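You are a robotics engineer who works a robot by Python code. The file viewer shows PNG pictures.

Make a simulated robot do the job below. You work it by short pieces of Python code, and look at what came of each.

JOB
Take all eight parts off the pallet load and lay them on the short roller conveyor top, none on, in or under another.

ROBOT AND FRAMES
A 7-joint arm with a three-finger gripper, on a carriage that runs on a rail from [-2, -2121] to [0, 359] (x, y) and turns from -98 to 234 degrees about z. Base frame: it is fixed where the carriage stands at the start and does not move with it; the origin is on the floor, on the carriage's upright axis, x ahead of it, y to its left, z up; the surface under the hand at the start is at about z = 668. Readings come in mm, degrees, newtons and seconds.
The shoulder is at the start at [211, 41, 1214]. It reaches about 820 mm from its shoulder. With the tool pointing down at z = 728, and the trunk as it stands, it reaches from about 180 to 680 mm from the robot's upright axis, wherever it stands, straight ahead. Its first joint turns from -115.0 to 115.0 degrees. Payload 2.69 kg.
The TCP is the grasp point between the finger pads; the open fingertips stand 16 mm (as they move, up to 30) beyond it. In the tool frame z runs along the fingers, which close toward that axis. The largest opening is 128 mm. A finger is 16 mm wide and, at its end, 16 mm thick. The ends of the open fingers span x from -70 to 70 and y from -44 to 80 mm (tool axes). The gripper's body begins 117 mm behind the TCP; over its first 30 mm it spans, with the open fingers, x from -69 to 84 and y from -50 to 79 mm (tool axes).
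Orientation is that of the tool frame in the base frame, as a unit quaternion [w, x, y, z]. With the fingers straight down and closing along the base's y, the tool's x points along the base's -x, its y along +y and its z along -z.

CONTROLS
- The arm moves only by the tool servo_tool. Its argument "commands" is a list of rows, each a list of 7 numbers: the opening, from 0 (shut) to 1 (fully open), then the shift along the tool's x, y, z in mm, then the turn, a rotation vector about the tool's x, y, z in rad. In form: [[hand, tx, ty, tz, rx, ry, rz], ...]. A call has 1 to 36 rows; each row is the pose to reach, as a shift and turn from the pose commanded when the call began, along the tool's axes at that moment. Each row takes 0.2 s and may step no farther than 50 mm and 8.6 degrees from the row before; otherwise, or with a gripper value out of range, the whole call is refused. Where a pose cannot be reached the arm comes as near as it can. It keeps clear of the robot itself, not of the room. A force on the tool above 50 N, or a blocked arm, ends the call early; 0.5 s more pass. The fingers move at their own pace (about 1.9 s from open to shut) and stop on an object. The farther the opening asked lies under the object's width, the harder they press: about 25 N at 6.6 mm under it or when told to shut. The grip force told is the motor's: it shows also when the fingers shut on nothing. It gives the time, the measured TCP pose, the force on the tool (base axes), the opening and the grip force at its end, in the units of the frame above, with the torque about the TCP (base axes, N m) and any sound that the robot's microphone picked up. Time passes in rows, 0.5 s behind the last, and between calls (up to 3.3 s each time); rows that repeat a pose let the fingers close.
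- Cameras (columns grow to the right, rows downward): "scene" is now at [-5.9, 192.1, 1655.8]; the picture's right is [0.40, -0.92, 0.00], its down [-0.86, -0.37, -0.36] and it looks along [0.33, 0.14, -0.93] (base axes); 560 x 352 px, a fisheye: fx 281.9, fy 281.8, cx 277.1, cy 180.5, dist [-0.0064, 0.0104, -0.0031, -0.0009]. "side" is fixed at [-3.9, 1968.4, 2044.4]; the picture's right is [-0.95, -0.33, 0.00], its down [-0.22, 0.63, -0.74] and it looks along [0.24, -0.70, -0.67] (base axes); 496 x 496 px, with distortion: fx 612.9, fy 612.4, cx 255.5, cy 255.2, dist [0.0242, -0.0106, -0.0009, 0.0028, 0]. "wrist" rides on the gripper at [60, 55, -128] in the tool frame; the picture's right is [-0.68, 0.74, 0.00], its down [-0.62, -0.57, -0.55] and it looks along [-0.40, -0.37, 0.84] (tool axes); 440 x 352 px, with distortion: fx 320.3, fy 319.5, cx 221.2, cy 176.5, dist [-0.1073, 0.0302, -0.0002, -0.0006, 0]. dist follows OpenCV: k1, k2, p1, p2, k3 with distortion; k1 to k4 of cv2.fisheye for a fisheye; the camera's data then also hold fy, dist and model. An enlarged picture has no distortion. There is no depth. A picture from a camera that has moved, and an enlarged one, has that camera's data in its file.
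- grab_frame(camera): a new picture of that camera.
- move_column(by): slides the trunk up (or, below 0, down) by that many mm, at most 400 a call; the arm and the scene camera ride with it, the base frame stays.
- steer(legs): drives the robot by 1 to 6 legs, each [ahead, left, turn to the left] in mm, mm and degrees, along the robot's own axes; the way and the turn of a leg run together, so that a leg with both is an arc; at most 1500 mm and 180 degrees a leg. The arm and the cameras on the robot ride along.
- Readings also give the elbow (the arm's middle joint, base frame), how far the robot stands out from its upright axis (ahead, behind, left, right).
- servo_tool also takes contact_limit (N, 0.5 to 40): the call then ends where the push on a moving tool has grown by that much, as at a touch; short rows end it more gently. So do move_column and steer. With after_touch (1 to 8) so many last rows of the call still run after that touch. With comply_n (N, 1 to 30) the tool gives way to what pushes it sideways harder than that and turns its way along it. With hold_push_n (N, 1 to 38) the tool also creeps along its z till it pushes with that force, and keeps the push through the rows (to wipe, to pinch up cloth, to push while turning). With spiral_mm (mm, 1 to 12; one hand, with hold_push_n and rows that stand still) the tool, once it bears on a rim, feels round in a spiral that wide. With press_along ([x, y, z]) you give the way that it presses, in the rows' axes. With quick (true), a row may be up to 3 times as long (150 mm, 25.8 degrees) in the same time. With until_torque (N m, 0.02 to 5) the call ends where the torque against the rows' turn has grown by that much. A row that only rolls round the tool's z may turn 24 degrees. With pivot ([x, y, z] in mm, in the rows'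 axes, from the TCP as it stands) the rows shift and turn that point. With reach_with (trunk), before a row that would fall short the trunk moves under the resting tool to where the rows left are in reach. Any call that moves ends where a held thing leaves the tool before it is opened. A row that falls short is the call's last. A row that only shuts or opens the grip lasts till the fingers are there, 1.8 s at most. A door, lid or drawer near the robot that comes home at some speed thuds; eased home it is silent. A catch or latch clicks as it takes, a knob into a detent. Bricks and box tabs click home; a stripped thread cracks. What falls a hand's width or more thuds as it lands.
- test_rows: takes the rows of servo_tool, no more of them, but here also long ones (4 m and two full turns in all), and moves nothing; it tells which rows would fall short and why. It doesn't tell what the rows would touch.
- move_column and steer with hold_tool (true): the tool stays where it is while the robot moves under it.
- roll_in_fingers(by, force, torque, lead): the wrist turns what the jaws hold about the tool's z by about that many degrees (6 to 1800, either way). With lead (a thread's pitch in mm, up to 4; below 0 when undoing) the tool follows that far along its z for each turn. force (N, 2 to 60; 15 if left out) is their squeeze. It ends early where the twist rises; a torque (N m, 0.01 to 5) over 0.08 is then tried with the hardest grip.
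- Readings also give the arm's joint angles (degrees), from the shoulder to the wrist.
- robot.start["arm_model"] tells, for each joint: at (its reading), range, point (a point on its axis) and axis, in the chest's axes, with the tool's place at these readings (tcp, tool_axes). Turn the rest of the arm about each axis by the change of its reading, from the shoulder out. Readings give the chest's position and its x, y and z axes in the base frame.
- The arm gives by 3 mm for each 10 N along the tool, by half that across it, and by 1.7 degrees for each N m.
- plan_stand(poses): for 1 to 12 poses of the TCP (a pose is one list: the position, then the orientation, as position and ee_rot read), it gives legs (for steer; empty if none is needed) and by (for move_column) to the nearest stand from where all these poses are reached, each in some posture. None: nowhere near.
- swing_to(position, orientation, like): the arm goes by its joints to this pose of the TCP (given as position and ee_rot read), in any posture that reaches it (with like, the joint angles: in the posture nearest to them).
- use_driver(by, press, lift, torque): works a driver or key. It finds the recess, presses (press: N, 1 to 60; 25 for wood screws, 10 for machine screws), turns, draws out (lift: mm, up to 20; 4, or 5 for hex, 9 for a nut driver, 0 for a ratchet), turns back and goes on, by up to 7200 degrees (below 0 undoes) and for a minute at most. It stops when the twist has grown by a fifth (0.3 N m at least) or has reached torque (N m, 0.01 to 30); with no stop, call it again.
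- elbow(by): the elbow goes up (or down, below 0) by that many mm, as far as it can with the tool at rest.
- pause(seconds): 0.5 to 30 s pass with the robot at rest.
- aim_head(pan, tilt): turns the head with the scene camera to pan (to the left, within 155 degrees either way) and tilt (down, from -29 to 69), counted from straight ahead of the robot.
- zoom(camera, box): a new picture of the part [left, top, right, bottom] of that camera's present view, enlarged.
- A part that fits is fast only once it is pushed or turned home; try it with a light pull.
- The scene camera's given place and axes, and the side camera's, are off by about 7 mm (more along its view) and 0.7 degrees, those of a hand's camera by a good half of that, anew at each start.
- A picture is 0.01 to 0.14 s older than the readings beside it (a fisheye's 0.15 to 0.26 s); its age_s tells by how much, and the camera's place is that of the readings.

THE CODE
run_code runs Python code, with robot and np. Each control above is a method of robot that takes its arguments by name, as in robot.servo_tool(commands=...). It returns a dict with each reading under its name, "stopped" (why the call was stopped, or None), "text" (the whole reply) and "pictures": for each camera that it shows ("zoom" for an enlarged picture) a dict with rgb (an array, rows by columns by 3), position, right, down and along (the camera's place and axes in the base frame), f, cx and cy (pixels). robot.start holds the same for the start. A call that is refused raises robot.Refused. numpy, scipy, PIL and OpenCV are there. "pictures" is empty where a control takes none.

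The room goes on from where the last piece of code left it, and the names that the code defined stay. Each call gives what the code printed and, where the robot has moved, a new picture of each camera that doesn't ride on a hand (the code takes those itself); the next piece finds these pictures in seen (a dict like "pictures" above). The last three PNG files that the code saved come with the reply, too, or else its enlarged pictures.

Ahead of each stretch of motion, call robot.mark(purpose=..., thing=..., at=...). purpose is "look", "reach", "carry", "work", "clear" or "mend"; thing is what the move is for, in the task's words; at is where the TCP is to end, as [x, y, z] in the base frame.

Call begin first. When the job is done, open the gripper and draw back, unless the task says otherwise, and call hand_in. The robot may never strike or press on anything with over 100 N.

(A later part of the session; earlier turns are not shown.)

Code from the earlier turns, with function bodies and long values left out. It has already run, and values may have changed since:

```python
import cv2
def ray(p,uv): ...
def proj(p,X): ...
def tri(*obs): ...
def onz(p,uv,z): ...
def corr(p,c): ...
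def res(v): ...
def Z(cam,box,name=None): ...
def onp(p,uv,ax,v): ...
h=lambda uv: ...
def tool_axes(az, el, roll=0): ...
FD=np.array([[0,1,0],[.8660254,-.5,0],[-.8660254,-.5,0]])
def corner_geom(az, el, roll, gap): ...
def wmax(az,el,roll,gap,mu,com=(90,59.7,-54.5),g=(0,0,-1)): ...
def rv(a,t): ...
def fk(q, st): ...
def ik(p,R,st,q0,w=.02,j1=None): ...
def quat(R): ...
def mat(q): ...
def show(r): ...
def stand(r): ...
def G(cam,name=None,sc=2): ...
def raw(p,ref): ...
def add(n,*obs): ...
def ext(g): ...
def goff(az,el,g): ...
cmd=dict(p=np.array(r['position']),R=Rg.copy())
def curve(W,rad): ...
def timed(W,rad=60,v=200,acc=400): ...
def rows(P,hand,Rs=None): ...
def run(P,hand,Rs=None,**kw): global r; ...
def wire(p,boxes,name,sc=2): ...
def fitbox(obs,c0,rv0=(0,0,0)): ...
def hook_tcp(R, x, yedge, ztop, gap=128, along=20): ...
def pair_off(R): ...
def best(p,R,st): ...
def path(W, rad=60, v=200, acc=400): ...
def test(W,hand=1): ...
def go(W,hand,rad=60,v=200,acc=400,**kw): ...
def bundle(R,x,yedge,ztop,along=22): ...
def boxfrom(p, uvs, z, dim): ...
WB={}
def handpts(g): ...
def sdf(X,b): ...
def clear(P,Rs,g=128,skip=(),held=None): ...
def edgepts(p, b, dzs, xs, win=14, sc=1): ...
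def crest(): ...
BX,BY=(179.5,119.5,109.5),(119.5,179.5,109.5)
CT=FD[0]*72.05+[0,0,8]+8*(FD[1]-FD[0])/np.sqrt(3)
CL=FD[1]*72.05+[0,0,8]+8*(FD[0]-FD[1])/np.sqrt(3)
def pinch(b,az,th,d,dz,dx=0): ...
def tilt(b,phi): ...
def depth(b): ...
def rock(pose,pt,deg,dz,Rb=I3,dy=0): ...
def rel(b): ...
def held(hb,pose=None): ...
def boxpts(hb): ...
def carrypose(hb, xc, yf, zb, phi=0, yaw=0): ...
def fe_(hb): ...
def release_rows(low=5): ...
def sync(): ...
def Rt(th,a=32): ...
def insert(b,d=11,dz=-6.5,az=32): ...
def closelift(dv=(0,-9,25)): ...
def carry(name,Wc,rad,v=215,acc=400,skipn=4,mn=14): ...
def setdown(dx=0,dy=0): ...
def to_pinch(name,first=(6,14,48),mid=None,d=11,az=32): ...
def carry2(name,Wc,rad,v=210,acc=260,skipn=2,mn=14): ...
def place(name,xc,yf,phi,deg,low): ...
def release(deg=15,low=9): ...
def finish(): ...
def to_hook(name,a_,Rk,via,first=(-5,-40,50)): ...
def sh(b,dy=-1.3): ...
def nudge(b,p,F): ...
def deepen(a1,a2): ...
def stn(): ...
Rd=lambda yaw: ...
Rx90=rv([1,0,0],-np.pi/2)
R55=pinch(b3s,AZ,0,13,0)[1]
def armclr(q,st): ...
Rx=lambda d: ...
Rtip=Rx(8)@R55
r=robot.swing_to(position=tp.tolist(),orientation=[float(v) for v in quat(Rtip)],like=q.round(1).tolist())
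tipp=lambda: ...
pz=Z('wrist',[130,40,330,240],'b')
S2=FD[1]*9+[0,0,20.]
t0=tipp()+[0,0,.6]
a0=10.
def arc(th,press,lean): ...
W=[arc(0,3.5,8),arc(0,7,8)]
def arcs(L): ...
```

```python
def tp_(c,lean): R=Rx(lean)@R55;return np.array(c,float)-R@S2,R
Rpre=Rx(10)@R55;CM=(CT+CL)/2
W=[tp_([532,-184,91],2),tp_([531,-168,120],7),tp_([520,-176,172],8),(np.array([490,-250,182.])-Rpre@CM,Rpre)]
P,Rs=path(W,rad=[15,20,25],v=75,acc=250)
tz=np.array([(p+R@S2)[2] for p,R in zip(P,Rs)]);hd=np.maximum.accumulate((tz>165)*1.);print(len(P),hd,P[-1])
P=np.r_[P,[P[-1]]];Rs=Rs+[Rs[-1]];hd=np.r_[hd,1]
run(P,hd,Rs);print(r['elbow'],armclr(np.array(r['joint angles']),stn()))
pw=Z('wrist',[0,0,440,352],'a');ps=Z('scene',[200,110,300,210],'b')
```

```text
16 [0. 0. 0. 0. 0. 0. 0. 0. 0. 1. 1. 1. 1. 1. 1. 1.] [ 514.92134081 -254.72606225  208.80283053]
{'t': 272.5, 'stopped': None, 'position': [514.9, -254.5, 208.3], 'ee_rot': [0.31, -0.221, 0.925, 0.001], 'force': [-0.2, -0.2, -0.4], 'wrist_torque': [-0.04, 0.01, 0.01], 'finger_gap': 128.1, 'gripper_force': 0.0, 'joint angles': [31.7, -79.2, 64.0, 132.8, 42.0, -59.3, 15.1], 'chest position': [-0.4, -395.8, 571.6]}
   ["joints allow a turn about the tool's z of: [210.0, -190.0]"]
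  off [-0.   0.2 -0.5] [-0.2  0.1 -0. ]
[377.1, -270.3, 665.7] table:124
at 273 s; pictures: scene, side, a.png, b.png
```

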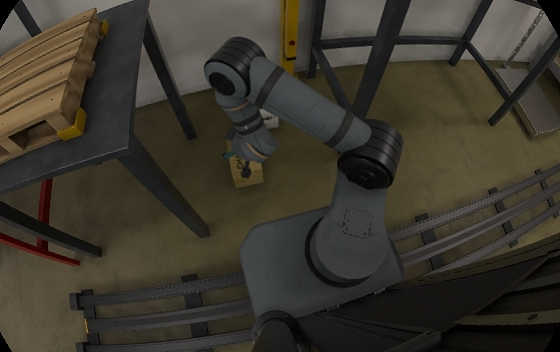

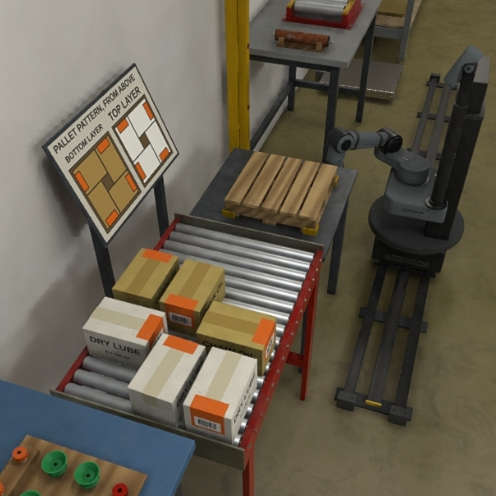

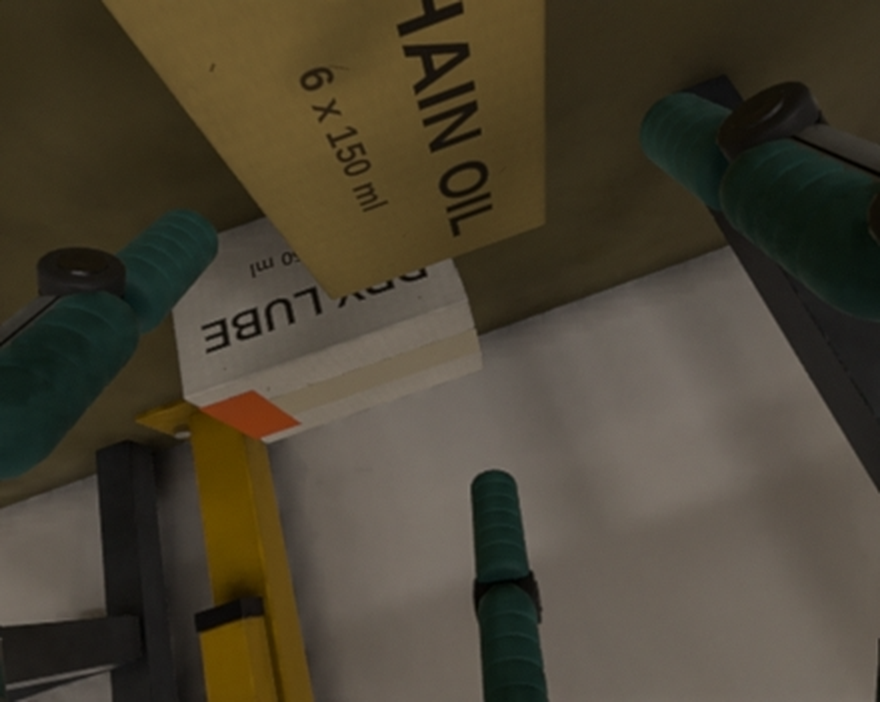

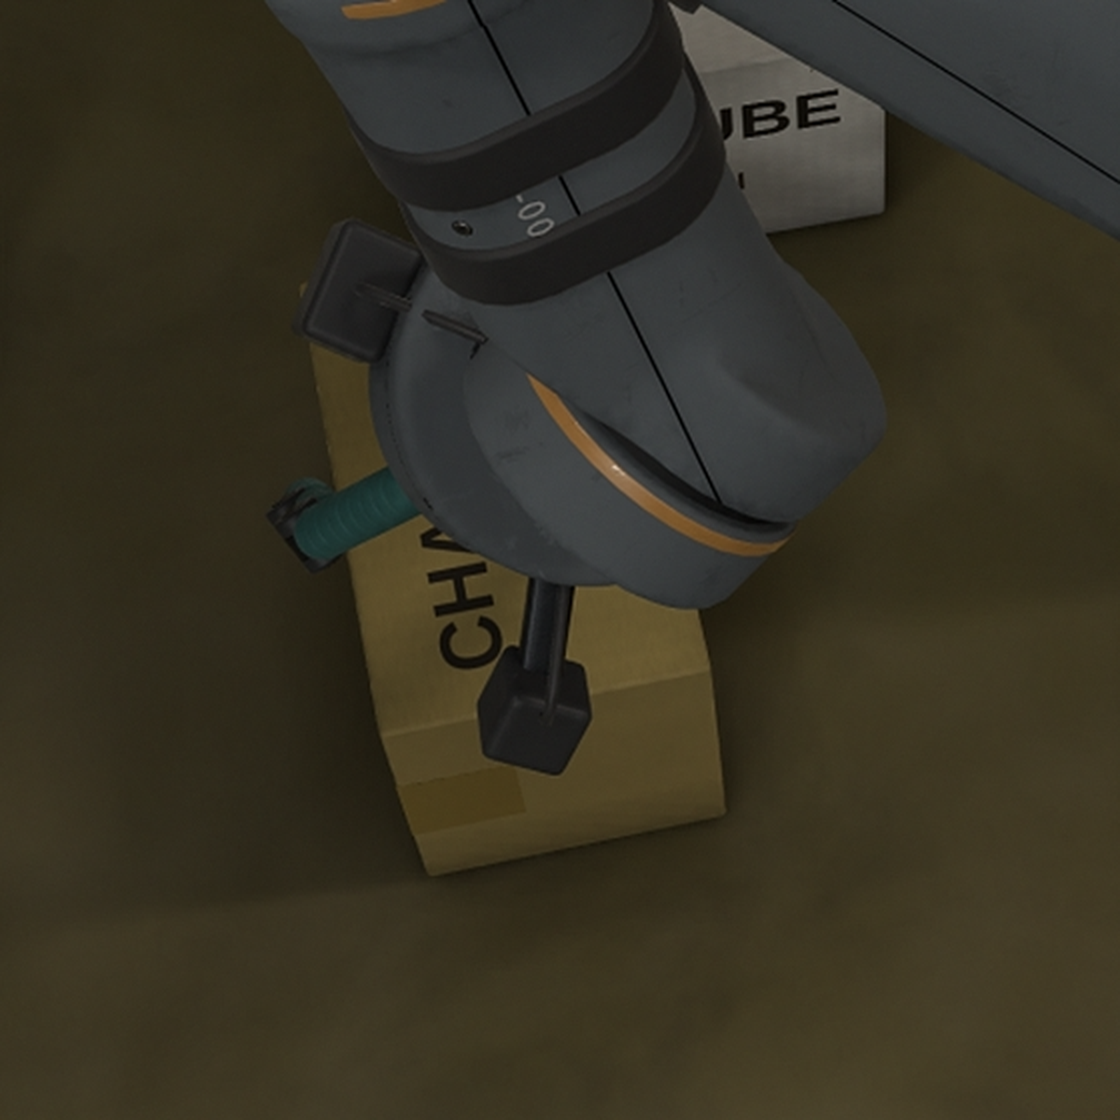

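```python
for z in (119.5,122):
    print(z,[onz(pw,h(uv),z).round(1).tolist() for uv in [(103,0),(333,299),(545,223),(545,0)]])
    print([onz(ps,h(uv),z).round(1).tolist() for uv in [(383,735),(711,671),(300,287)]])
```

```text
119.5 [[460.8, -302.7, 119.5], [620.9, -303.9, 119.5], [621.7, -195.8, 119.5], [504.7, -193.9, 119.5]]
[[445.0, -191.8, 119.5], [442.3, -300.3, 119.5], [623.0, -193.7, 119.5]]
122 [[459.4, -301.8, 122.0], [616.9, -302.9, 122.0], [617.6, -196.6, 122.0], [502.5, -194.8, 122.0]]
[[443.8, -191.9, 122.0], [441.1, -300.2, 122.0], [621.2, -193.8, 122.0]]
at 273 s; pictures: none, as the robot has not moved
```

```python
Rb=rv([0,0,1],np.radians(-.7))@Rx90
b=(np.array([531.5,-248.3,119.5])+Rb@[-89.75,0,54.75],BX,Rb);WB['B3']=b
def pinchL(b,az,th,d,push,dx=0):
    c,dim,Rb=b;R=Rb@Rx(th)@tool_axes(az,0,-30)
    return c+Rb@np.array([dim[0]/2+dx,d,-dim[2]+push])-R@CL,R
robot.mark(purpose='mend',thing='brown part on the floor, to grip it',at=pinchL(b,55,0,14,0)[0].round().tolist())
W=[pinchL(b,55,11,-22,-5),pinchL(b,55,11,9,-4)]
P,Rs=path(W,rad=15,v=90,acc=250);clear(P,Rs)
W2=[pinchL(b,55,th,d,pu) for th,d,pu in [(10.5,9,-.5),(9.5,9,2.5),(7.5,9,3),(5.5,9.5,3),(3.5,11,3),(1.5,13,2.5),(0,15,2)]]
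run(np.r_[P,[p for p,_ in W2]],1,Rs+[R for _,R in W2]);crest();depth(b)
pw=Z('wrist',[0,0,440,352],'a')
```

```text
B3:40 B3:33 B3:24 B3:15 B3:5 B3:4 B3:3
{'t': 275.8, 'stopped': None, 'position': [556.0, -247.7, 135.8], 'ee_rot': [0.29, -0.241, 0.922, -0.084], 'force': [0.2, -5.4, 12.3], 'wrist_torque': [-0.26, 0.23, 0.12], 'finger_gap': 128.2, 'gripper_force': 0.4, 'joint angles': [19.1, -64.8, 77.7, 114.8, 51.8, -51.4, -3.8], 'chest position': [-0.9, -395.9, 571.7]}
   ["joints allow a turn about the tool's z of: [280.0, -170.0]"]
  off [-0.4 -0.7  4.1] [-0.5 -0.1 -0.1]
crests [ 532.  -193.2  108.1] [ 530.3 -301.9  109. ]
depths [89.5 11.4  0.4] [  89.3   10.5 -108.4]
at 276 s; pictures: scene, side, a.png
```

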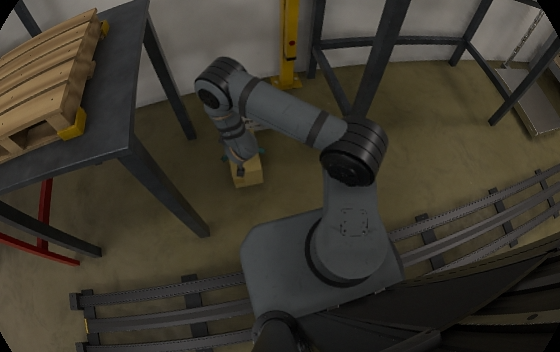

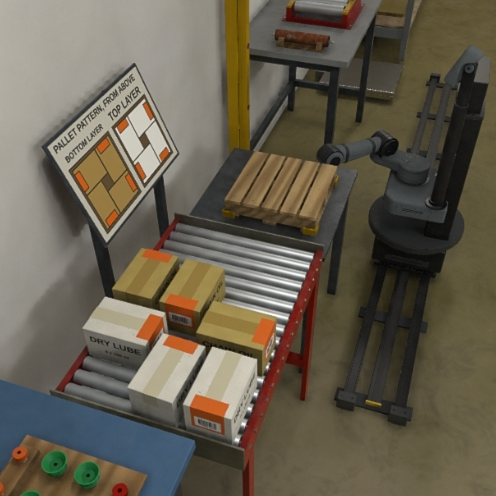

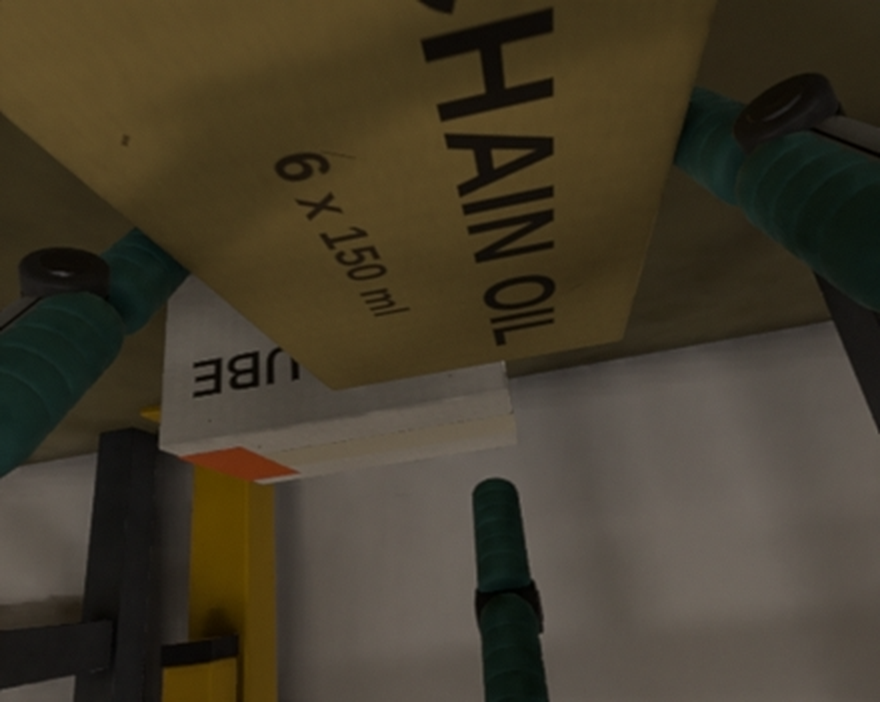

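```python
W=[pinchL(b,55,0,d,1.) for d in (18,21)]
run([p for p,_ in W],1,[R for _,R in W]);depth(b)
HB=rel(b)
p0,R0=np.array(r['position']),cmd['R'].copy()
robot.mark(purpose='mend',thing='brown part from the floor, to lift it',at=(p0+[0,0,30]).round().tolist())
run([p0+[0,0,z] for z in (-1,-1,2,7,15,23,28,30)],.88,[R0]*8)
pw=Z('wrist',[0,0,440,352],'a')
```

```text
{'t': 276.6, 'stopped': None, 'position': [555.0, -248.1, 130.7], 'ee_rot': [0.289, -0.24, 0.923, -0.081], 'force': [-0.9, -4.3, 14.3], 'wrist_torque': [-0.23, 0.28, 0.03], 'finger_gap': 128.1, 'gripper_force': 1.3, 'joint angles': [19.2, -64.7, 78.6, 114.0, 51.3, -51.4, -3.4], 'chest position': [-0.6, -396.6, 571.7]}
   ["joints allow a turn about the tool's z of: [280.0, -170.0]"]
  off [-1.4 -0.1  5. ] [-0.1  0.1 -0.2]
depths [88.5 16.1  0.2] [  88.1   15.9 -108.6]
{'t': 278.5, 'stopped': None, 'position': [552.5, -248.3, 160.2], 'ee_rot': [0.291, -0.239, 0.923, -0.081], 'force': [-0.2, 0.3, -10.8], 'wrist_torque': [0.0, -0.21, 0.01], 'finger_gap': 127.3, 'gripper_force': 21.3, 'joint angles': [19.8, -65.9, 72.6, 119.4, 52.1, -51.3, -3.7], 'chest position': [0.7, -395.3, 572.4]}
   ["joints allow a turn about the tool's z of: [270.0, -170.0]"]
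  off [-2.5 -0.2 -0.5] [-0.  -0.2 -0.3]
at 279 s; pictures: scene, side, a.png
```

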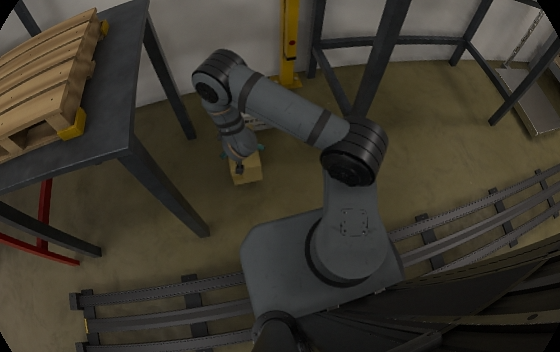

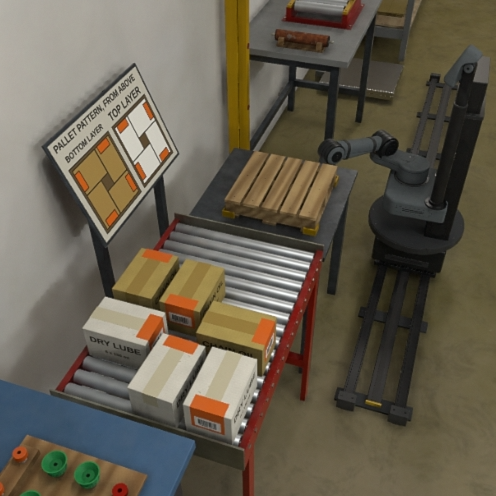

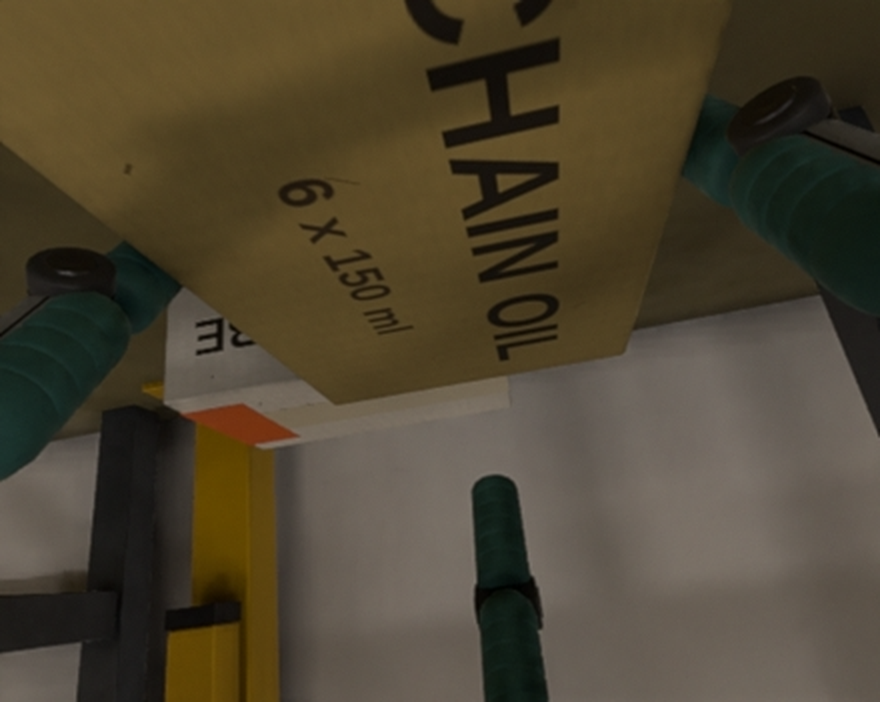

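```python
pw2=Z('wrist',[0,0,440,352])
def shift(p1,p2,roi=(slice(10,190),slice(120,300))):
    g=lambda p:cv2.cvtColor(np.ascontiguousarray(p['rgb']),cv2.COLOR_RGB2GRAY)[roi].astype(np.float32)
    return np.round(cv2.phaseCorrelate(g(p1),g(p2))[0],2)
print(shift(pw,pw2))
robot.mark(purpose='mend',thing='brown part from the floor, up to the conveyor',at=[553,-248,560])
r=robot.move_column(by=400);show(r);sync()
pw2=Z('wrist',[0,0,440,352],'a');print(shift(pw,pw2))
Wc=[carrypose(HB,535,-330,770,70),carrypose(HB,490,-90,835,28),carrypose(HB,375,262,800,11)]
P,Rs=path(Wc,rad=[110,110],v=200,acc=250);print(len(P));m=clear(P,Rs,skip=['B3'],held=boxpts(HB))
q=np.array(r['joint angles']);st=stn()
for p_,R_ in list(zip(P,Rs))[::2]:
    q,e=ik(p_,R_,st,q);print(q.round(),round(e,1),fk(q,st)[2][5].round(),armclr(q,st))
print(robot.test_rows(commands=rows(P,.88,Rs))['text'])
```

```text
[ 0.02 -0.  ]
{'t': 283.7, 'stopped': None, 'position': [554.7, -247.4, 559.8], 'ee_rot': [0.292, -0.238, 0.923, -0.081], 'force': [0.0, -0.3, -10.6], 'wrist_torque': [0.0, -0.26, 0.01], 'finger_gap': 127.3, 'gripper_force': 21.2, 'joint angles': [20.4, -66.5, 73.0, 118.7, 52.2, -51.0, -4.0], 'chest position': [0.6, -396.5, 974.0]}
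[-0.04 -0.18]
31
table:102 table:96 table:90 table:85 table:81 table:86 table:75 table:66 table:70 table:86 table:107 table:126 pallet:128 pallet:125 pallet:125 pallet:118 pallet:107 pallet:90 pallet:81 pallet:83 pallet:85 pallet:84 pallet:81 pallet:77 pallet:73 pallet:70 pallet:66 pallet:63 pallet:61 pallet:58 pallet:57
[ 20. -67.  72. 119.  52. -51.  -4.] 0.0 [ 393. -245.  794.] table:161
[ 22. -68.  64. 124.  50. -49.  -4.] 0.0 [ 394. -249.  831.] table:188
[ 23. -68.  50. 131.  48. -42.  -7.] 0.0 [ 395. -256.  899.] table2:197
[ 22. -65.  34. 136.  48. -32. -15.] 0.0 [ 396. -264.  971.] table2:197
[ 16. -55.  17. 139.  55. -20. -31.] 0.0 [ 397. -272. 1039.] table2:202
[  5. -38.   4. 141.  61.  -8. -47.] 0.0 [ 395. -278. 1088.] table2:217
[  4. -37.  -1. 139.  61.  -2. -47.] 0.0 [ 390. -282. 1112.] table2:218
[ 29. -73.   8. 128.  50.  -7. -21.] 0.1 [ 381. -283. 1111.] table2:195
[ 38. -86.  14. 126.  13. -18.  29.] 0.0 [ 369. -278. 1091.] table2:197
[ 39. -91.  19. 126.  16. -32.  43.] 0.0 [ 355. -258. 1065.] table2:198
[ 36. -96.  26. 123.  26. -44.  48.] 0.0 [ 336. -217. 1037.] table2:197
[ 31. -99.  34. 117.  37. -51.  49.] 0.0 [ 313. -158. 1009.] table2:195
[ 23. -98.  42. 107.  46. -55.  48.] 0.0 [288. -94. 981.] table2:197
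[ 13. -95.  51.  96.  54. -58.  47.] 0.0 [263. -29. 953.] pallet:173
[  5. -89.  57.  87.  58. -59.  46.] 0.0 [245.  21. 932.] pallet:150
[  1. -87.  60.  83.  59. -60.  45.] 0.0 [238.  39. 924.] pallet:145
every row is in reach
at 284 s; pictures: scene, side, a.png
```

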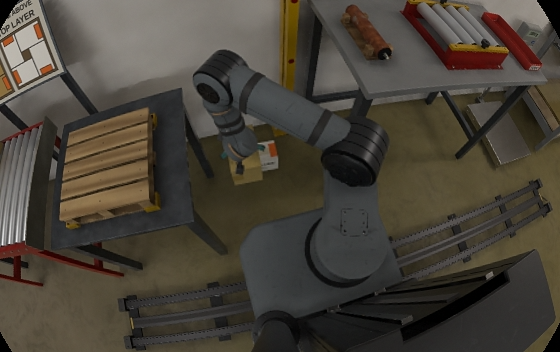

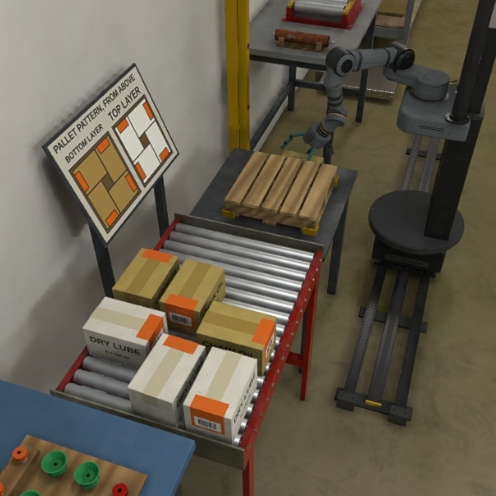

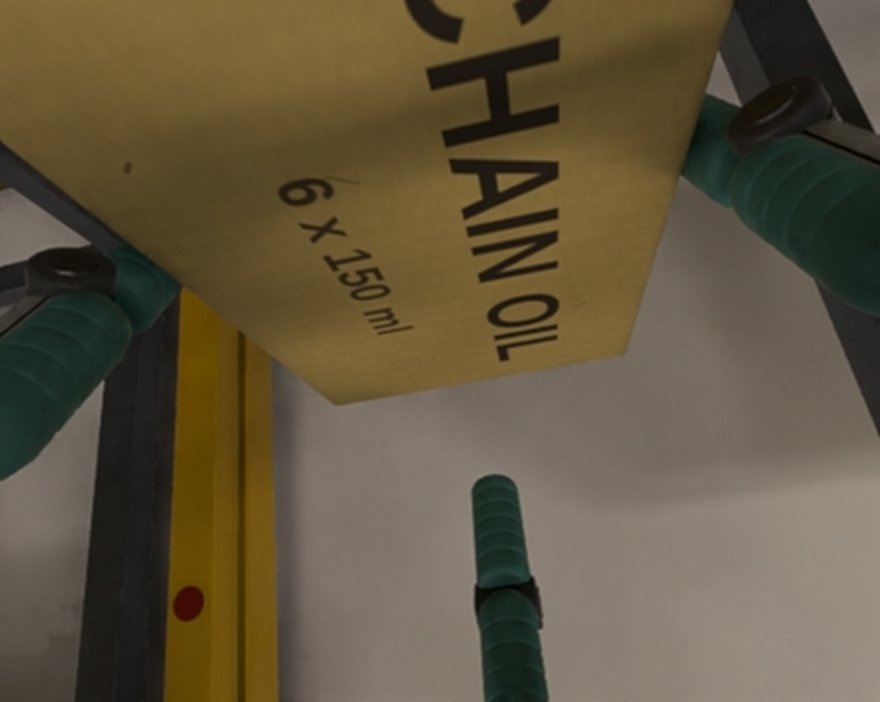

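```python
def trial(Wc,rad,name,v=200,acc=250,step=2):
    P,Rs=path(Wc,rad=rad,v=v,acc=acc);print(len(P));m=clear(P,Rs,skip=[name],held=boxpts(HB) if name else None)
    q=np.array(r['joint angles']);st=stn()
    for p_,R_ in list(zip(P,Rs))[::step]:
        q,e=ik(p_,R_,st,q);print(q.round(),round(e,1),fk(q,st)[2][5].round(),armclr(q,st))
    print(robot.test_rows(commands=rows(P[:36],.88,Rs[:36]))['text'])
Wc=[carrypose(HB,560,-300,775,46),carrypose(HB,490,-70,825,22),carrypose(HB,375,262,800,11)]
trial(Wc,[110,110],'B3')
```

```text
30
table:103 table:99 table:95 table:92 table:90 table:93 table:73 table:63 table:64 table:86 table:111 table:122 table:126 table:125 table:125 pallet:126 pallet:99 pallet:79 pallet:73 pallet:76 pallet:77 pallet:76 pallet:73 pallet:70 pallet:68 pallet:65 pallet:62 pallet:60 pallet:58 pallet:57
[ 21. -67.  72. 119.  51. -51.  -4.] 0.0 [ 393. -247.  793.] table:162
[ 25. -69.  65. 124.  46. -50.  -0.] 0.0 [ 396. -262.  826.] table:194
[ 31. -71.  53. 130.  36. -46.   5.] 0.0 [ 401. -290.  882.] table2:195
[ 36. -71.  41. 133.  23. -40.  12.] 0.0 [ 407. -319.  937.] table2:196
[ 40. -71.  31. 134.   6. -33.  23.] 0.0 [ 412. -346.  988.] table2:198
[ 42. -69.  22. 133. -13. -28.  41.] 0.0 [ 417. -367. 1030.] table2:200
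[ 42. -69.  18. 132. -23. -30.  55.] 0.0 [ 413. -371. 1052.] table2:200
[ 41. -72.  17. 133. -18. -35.  59.] 0.0 [ 402. -355. 1055.] table2:200
[ 39. -78.  19. 135.  -3. -44.  59.] 0.0 [ 383. -321. 1041.] table2:198
[ 35. -86.  24. 133.  14. -55.  60.] 0.0 [ 358. -270. 1019.] table2:196
[ 30. -91.  31. 128.  28. -62.  60.] 0.0 [ 332. -208.  997.] table2:195
[ 21. -92.  38. 120.  40. -64.  59.] 0.0 [ 306. -140.  976.] table2:198
[ 12. -90.  45. 110.  48. -65.  56.] 0.0 [279. -70. 956.] pallet:186
[  2. -85.  52.  98.  55. -64.  53.] 0.0 [254.  -3. 936.] pallet:154
[ -5. -81.  56.  91.  58. -64.  50.] 0.0 [240.  33. 926.] pallet:146
every row is in reach
at 284 s; pictures: scene, side
```

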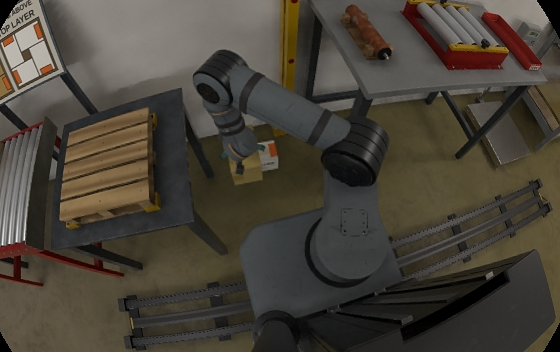

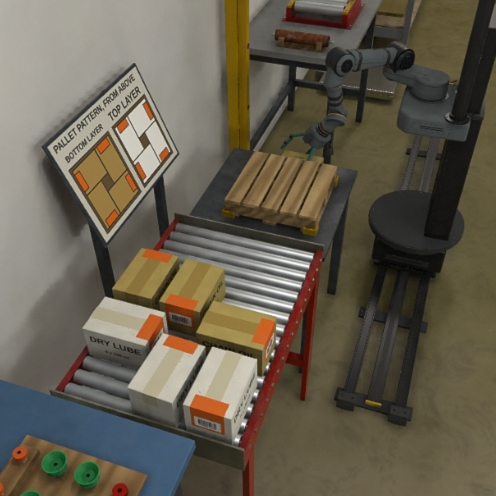

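```python
robot.mark(purpose='mend',thing='brown part from the floor, carried to the conveyor',at=carrypose(HB,375,715,735,15)[0].round().tolist())
go(Wc,.88,rad=[110,110],v=200,acc=250);print(fe_(HB))
assert not r['stopped'] and r['force'][2]<-9
r=robot.steer(legs=[[11,447,0]]);show(r);sync();print(fe_(HB),r['robot x, y, heading'])
pw2=Z('wrist',[0,0,440,352]);wire(pw2,[held(HB),WB['B4'],WB['B2'],WB['B1']],'a')
pS=Z('side',[100,180,340,420]);wire(pS,[held(HB),WB['B2']],'b')
```

```text
{'t': 290.9, 'stopped': None, 'position': [397.7, 264.4, 880.8], 'ee_rot': [0.377, -0.007, 0.763, 0.525], 'force': [0.0, -0.9, -10.9], 'wrist_torque': [-0.79, -0.22, -0.03], 'finger_gap': 127.8, 'gripper_force': 22.0, 'joint angles': [-5.3, -80.2, 56.4, 90.6, 57.8, -62.9, 49.5], 'chest position': [1.3, -395.3, 973.2]}
   ["joints allow a turn about the tool's z of: [200.0, -240.0]"]
  off [-0.8  0.7  1.6] [-0.2  0.2  0.3]
(array([373.3, 381.8, 801.4]), array([-11.2,   0.2,   0.3]))
{'t': 294.0, 'stopped': None, 'position': [398.8, 708.9, 880.9], 'ee_rot': [0.377, -0.006, 0.763, 0.524], 'force': [0.5, 0.1, -11.4], 'wrist_torque': [-0.76, -0.2, 0.01], 'finger_gap': 127.8, 'gripper_force': 22.2, 'joint angles': [-5.4, -80.1, 56.3, 90.6, 57.9, -62.8, 49.3], 'chest position': [0.4, 49.1, 973.1]}
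(array([374.6, 826.3, 801.4]), array([-11.2,   0.2,   0.2])) [-0.0, 46.7, 1.3]
at 294 s; pictures: scene, side, a.png, b.png
```

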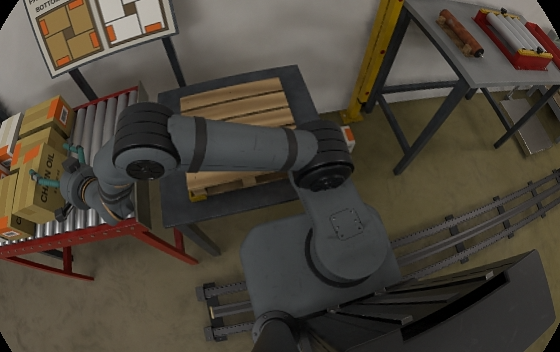

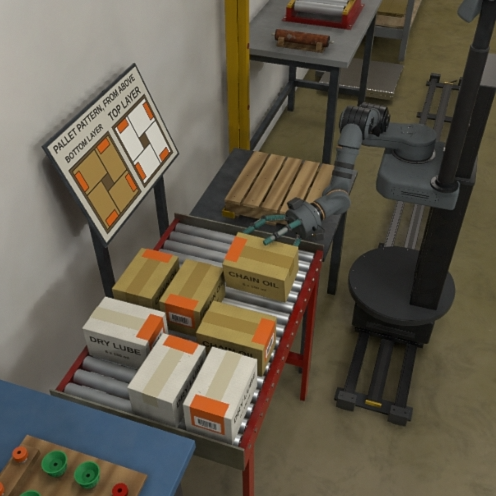

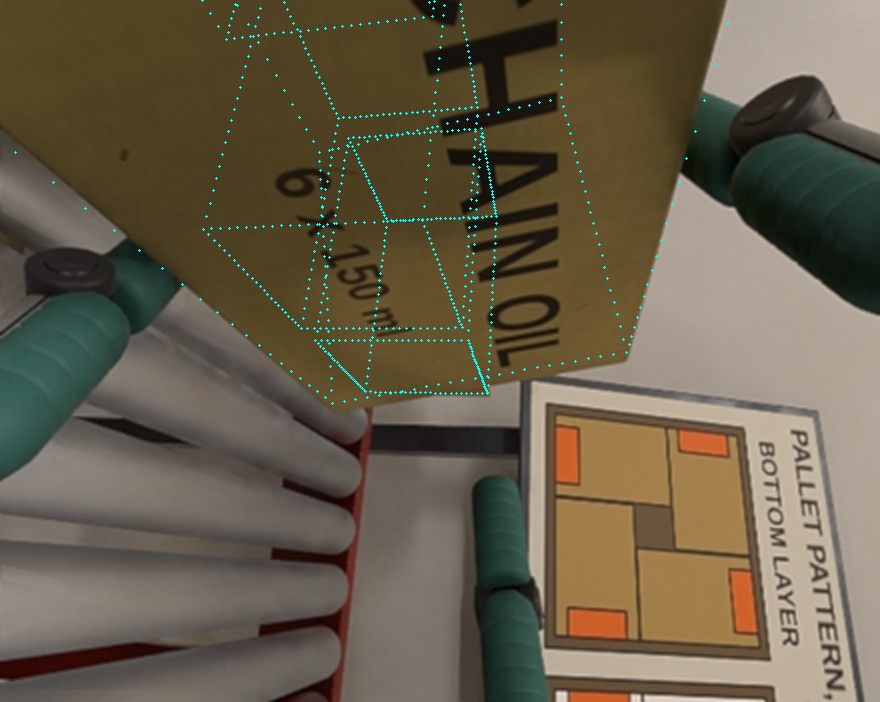

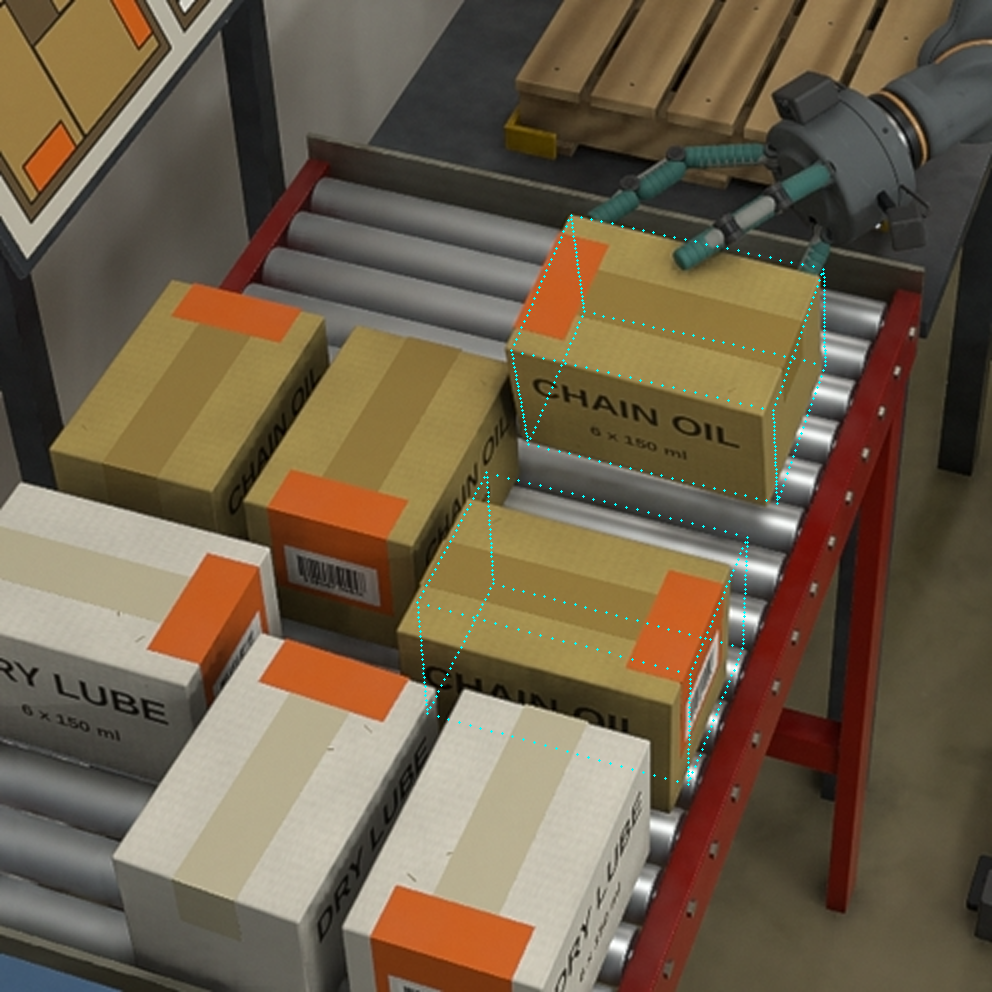

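```python
WB['B2']=boxfrom(pS,{'+-':(471,502),'--':(732,566),'-+':(673,702),'++':(398,630)},847.5,BX)
place('B3',375,715,15,19,14)
print(r['wrist_torque'])
if abs(r['wrist_torque'][0])>.8: finish()
pS=Z('side',[100,180,340,420],'b')
```

```text
[285.7 929.4 847.5] yaw -0.1 res 2.4
B4:18 B4:17 B4:17 conv:16 conv:11
{'t': 295.5, 'stopped': None, 'position': [398.6, 722.7, 834.5], 'ee_rot': [0.382, -0.019, 0.78, 0.496], 'force': [0.0, -0.2, -10.8], 'wrist_torque': [-0.72, -0.21, 0.0], 'finger_gap': 127.8, 'gripper_force': 21.7, 'joint angles': [-9.8, -75.7, 62.0, 86.5, 58.8, -61.2, 46.4], 'chest position': [0.5, 49.4, 973.1]}
   ["joints allow a turn about the tool's z of: [200.0, -240.0]"]
  off [ 0.1  0.2 -1.7] [-0.2 -0.2 -0.2]
[375.9 834.4 746.8]
{'t': 297.0, 'stopped': "stopped in row 4: the force on the tool changed by as much as was asked; the commanded pose now lies on the row's line, as far along as the tool got", 'position': [395.9, 721.9, 820.2], 'ee_rot': [0.383, -0.017, 0.775, 0.502], 'force': [0.6, 2.1, -8.0], 'wrist_torque': [-0.43, -0.19, -0.04], 'finger_gap': 127.8, 'gripper_force': 21.4, 'joint angles': [-9.4, -76.5, 65.0, 85.1, 58.6, -63.7, 49.1], 'chest position': [0.4, 49.3, 973.1]}
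   ["joints allow a turn about the tool's z of: [200.0, -240.0]", "stopped in row 4: the force on the tool changed by as much as was asked; the commanded pose now lies on the row's line, as far along as the tool got"]
(array([373.4, 834.9, 734.2]), array([-14.3,  -0.4,  -0.2]))
crests [370.9 761.9 866. ] [371.3 734.7 760.6]
{'t': 299.6, 'stopped': None, 'position': [394.7, 715.3, 838.7], 'ee_rot': [0.38, -0.064, 0.83, 0.404], 'force': [2.7, 7.9, 12.3], 'wrist_torque': [2.41, -0.09, -0.13], 'finger_gap': 129.3, 'gripper_force': 0.1, 'joint angles': [-18.1, -66.8, 53.3, 91.5, 65.9, -48.1, 24.9], 'chest position': [-0.3, 47.4, 973.7]}
   ["joints allow a turn about the tool's z of: [230.0, -210.0]"]
  off [-1.2  6.1 17. ] [ 5.  -0.2 -0. ]
crests [369.6 765.2 873.4] [370.3 713.4 777.7]
[2.41, -0.09, -0.13]
{'t': 300.4, 'stopped': None, 'position': [395.4, 716.1, 841.1], 'ee_rot': [0.376, -0.071, 0.839, 0.386], 'force': [1.9, 6.6, 14.8], 'wrist_torque': [2.71, 0.19, -0.19], 'finger_gap': 129.3, 'gripper_force': 1.0, 'joint angles': [-20.6, -63.9, 51.6, 92.0, 68.1, -45.3, 19.8], 'chest position': [-0.3, 46.9, 973.7]}
   ["joints allow a turn about the tool's z of: [240.0, -200.0]"]
  off [-0.5  8.4 20.1] [ 5.6  0.1 -0. ]
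crests [370.5 767.4 873.7] [370.6 711.6 780.4]
at 300 s; pictures: scene, side, b.png
```

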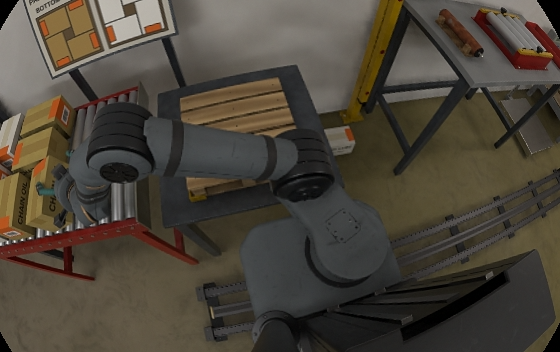

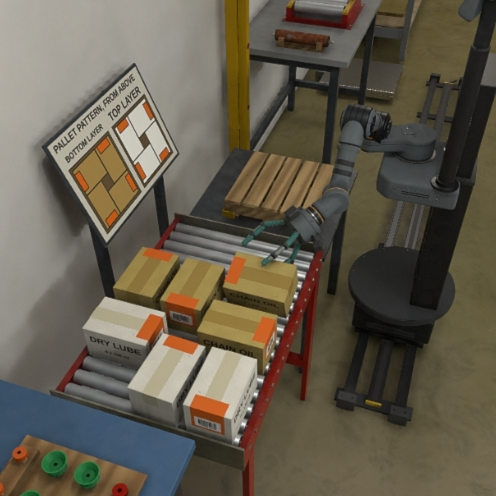

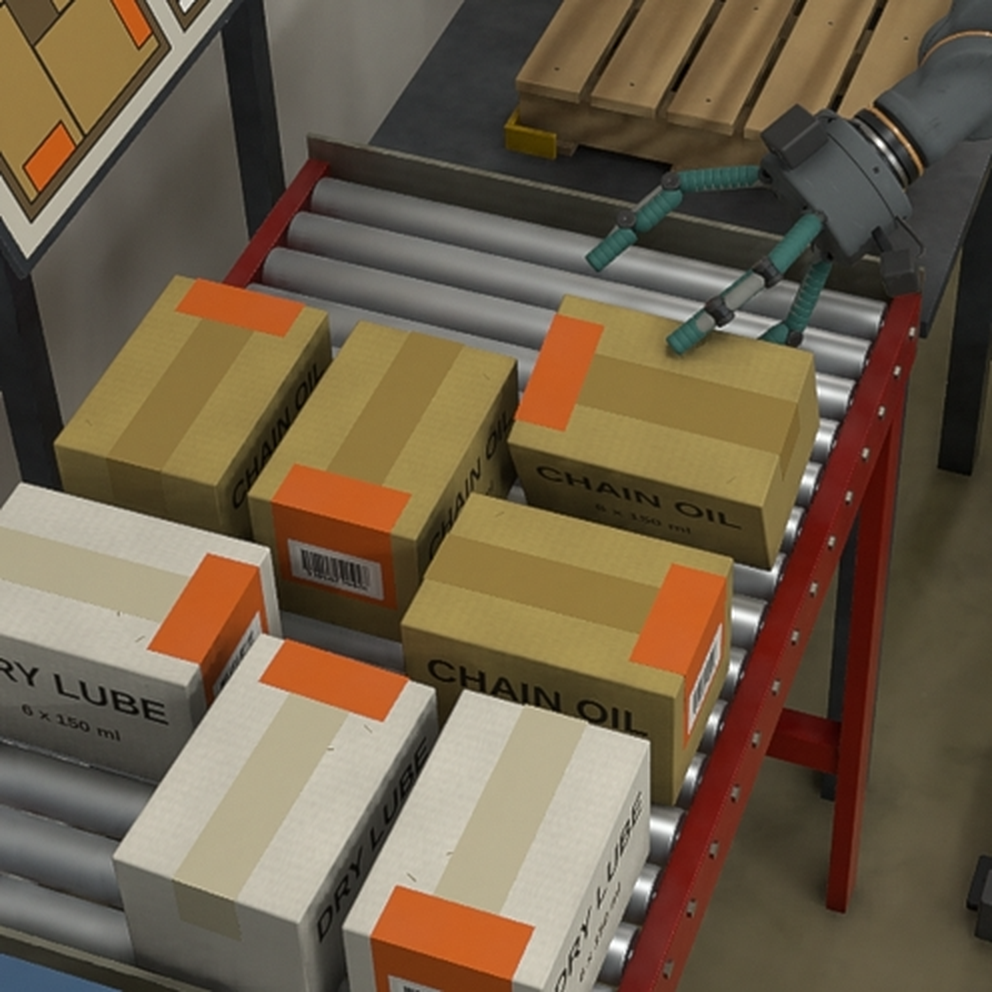

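```python
c,Rf=fitbox([(pS,[179.5,0,0],(564,294)),(pS,[0,0,0],(813,351)),(pS,[0,119.5,0],(764,507)),(pS,[179.5,119.5,0],(507,441)),(pS,[0,119.5,-109.5],(771,570))],[283,745,880],(-.4,0,0))
depth((c,BX,Rf));print((c+Rf@[90,119.5,-109.5]).round(1),(c+Rf@[90,0,-109.5]).round(1))
pw2=Z('wrist',[0,0,440,352],'a')
```

```text
fit [285.6 746.5 871.5] [-19.7  -1.1   0.2] 0.42
depths [85.  18.9  7.5] [ 83.1  -2.1 -99.2]
[377.6 822.6 729.7] [377.7 710.1 770.1]
at 301 s; pictures: a.png
```

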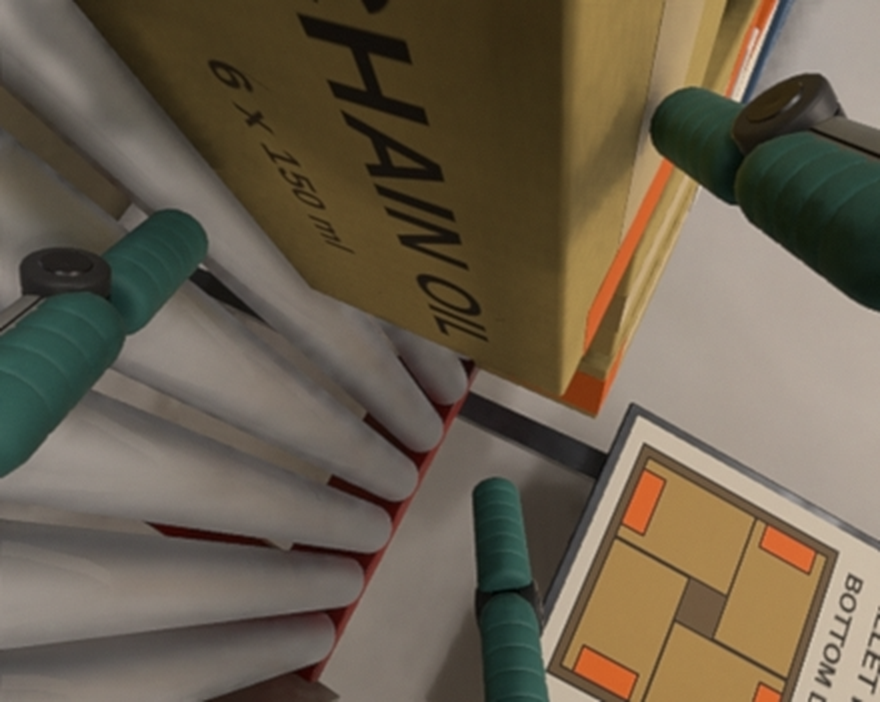

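```python
pS=Z('side',[70,190,330,450],'b');ps=Z('scene',[320,100,400,180],'a')
rr_=robot.grab_frame(camera='wrist');print({k:v for k,v in rr_.items() if k!='pictures'})
```

```text
{'stopped': None, 'text': 'taken', 'taken': ''}
at 301 s; pictures: b.png, a.png
```

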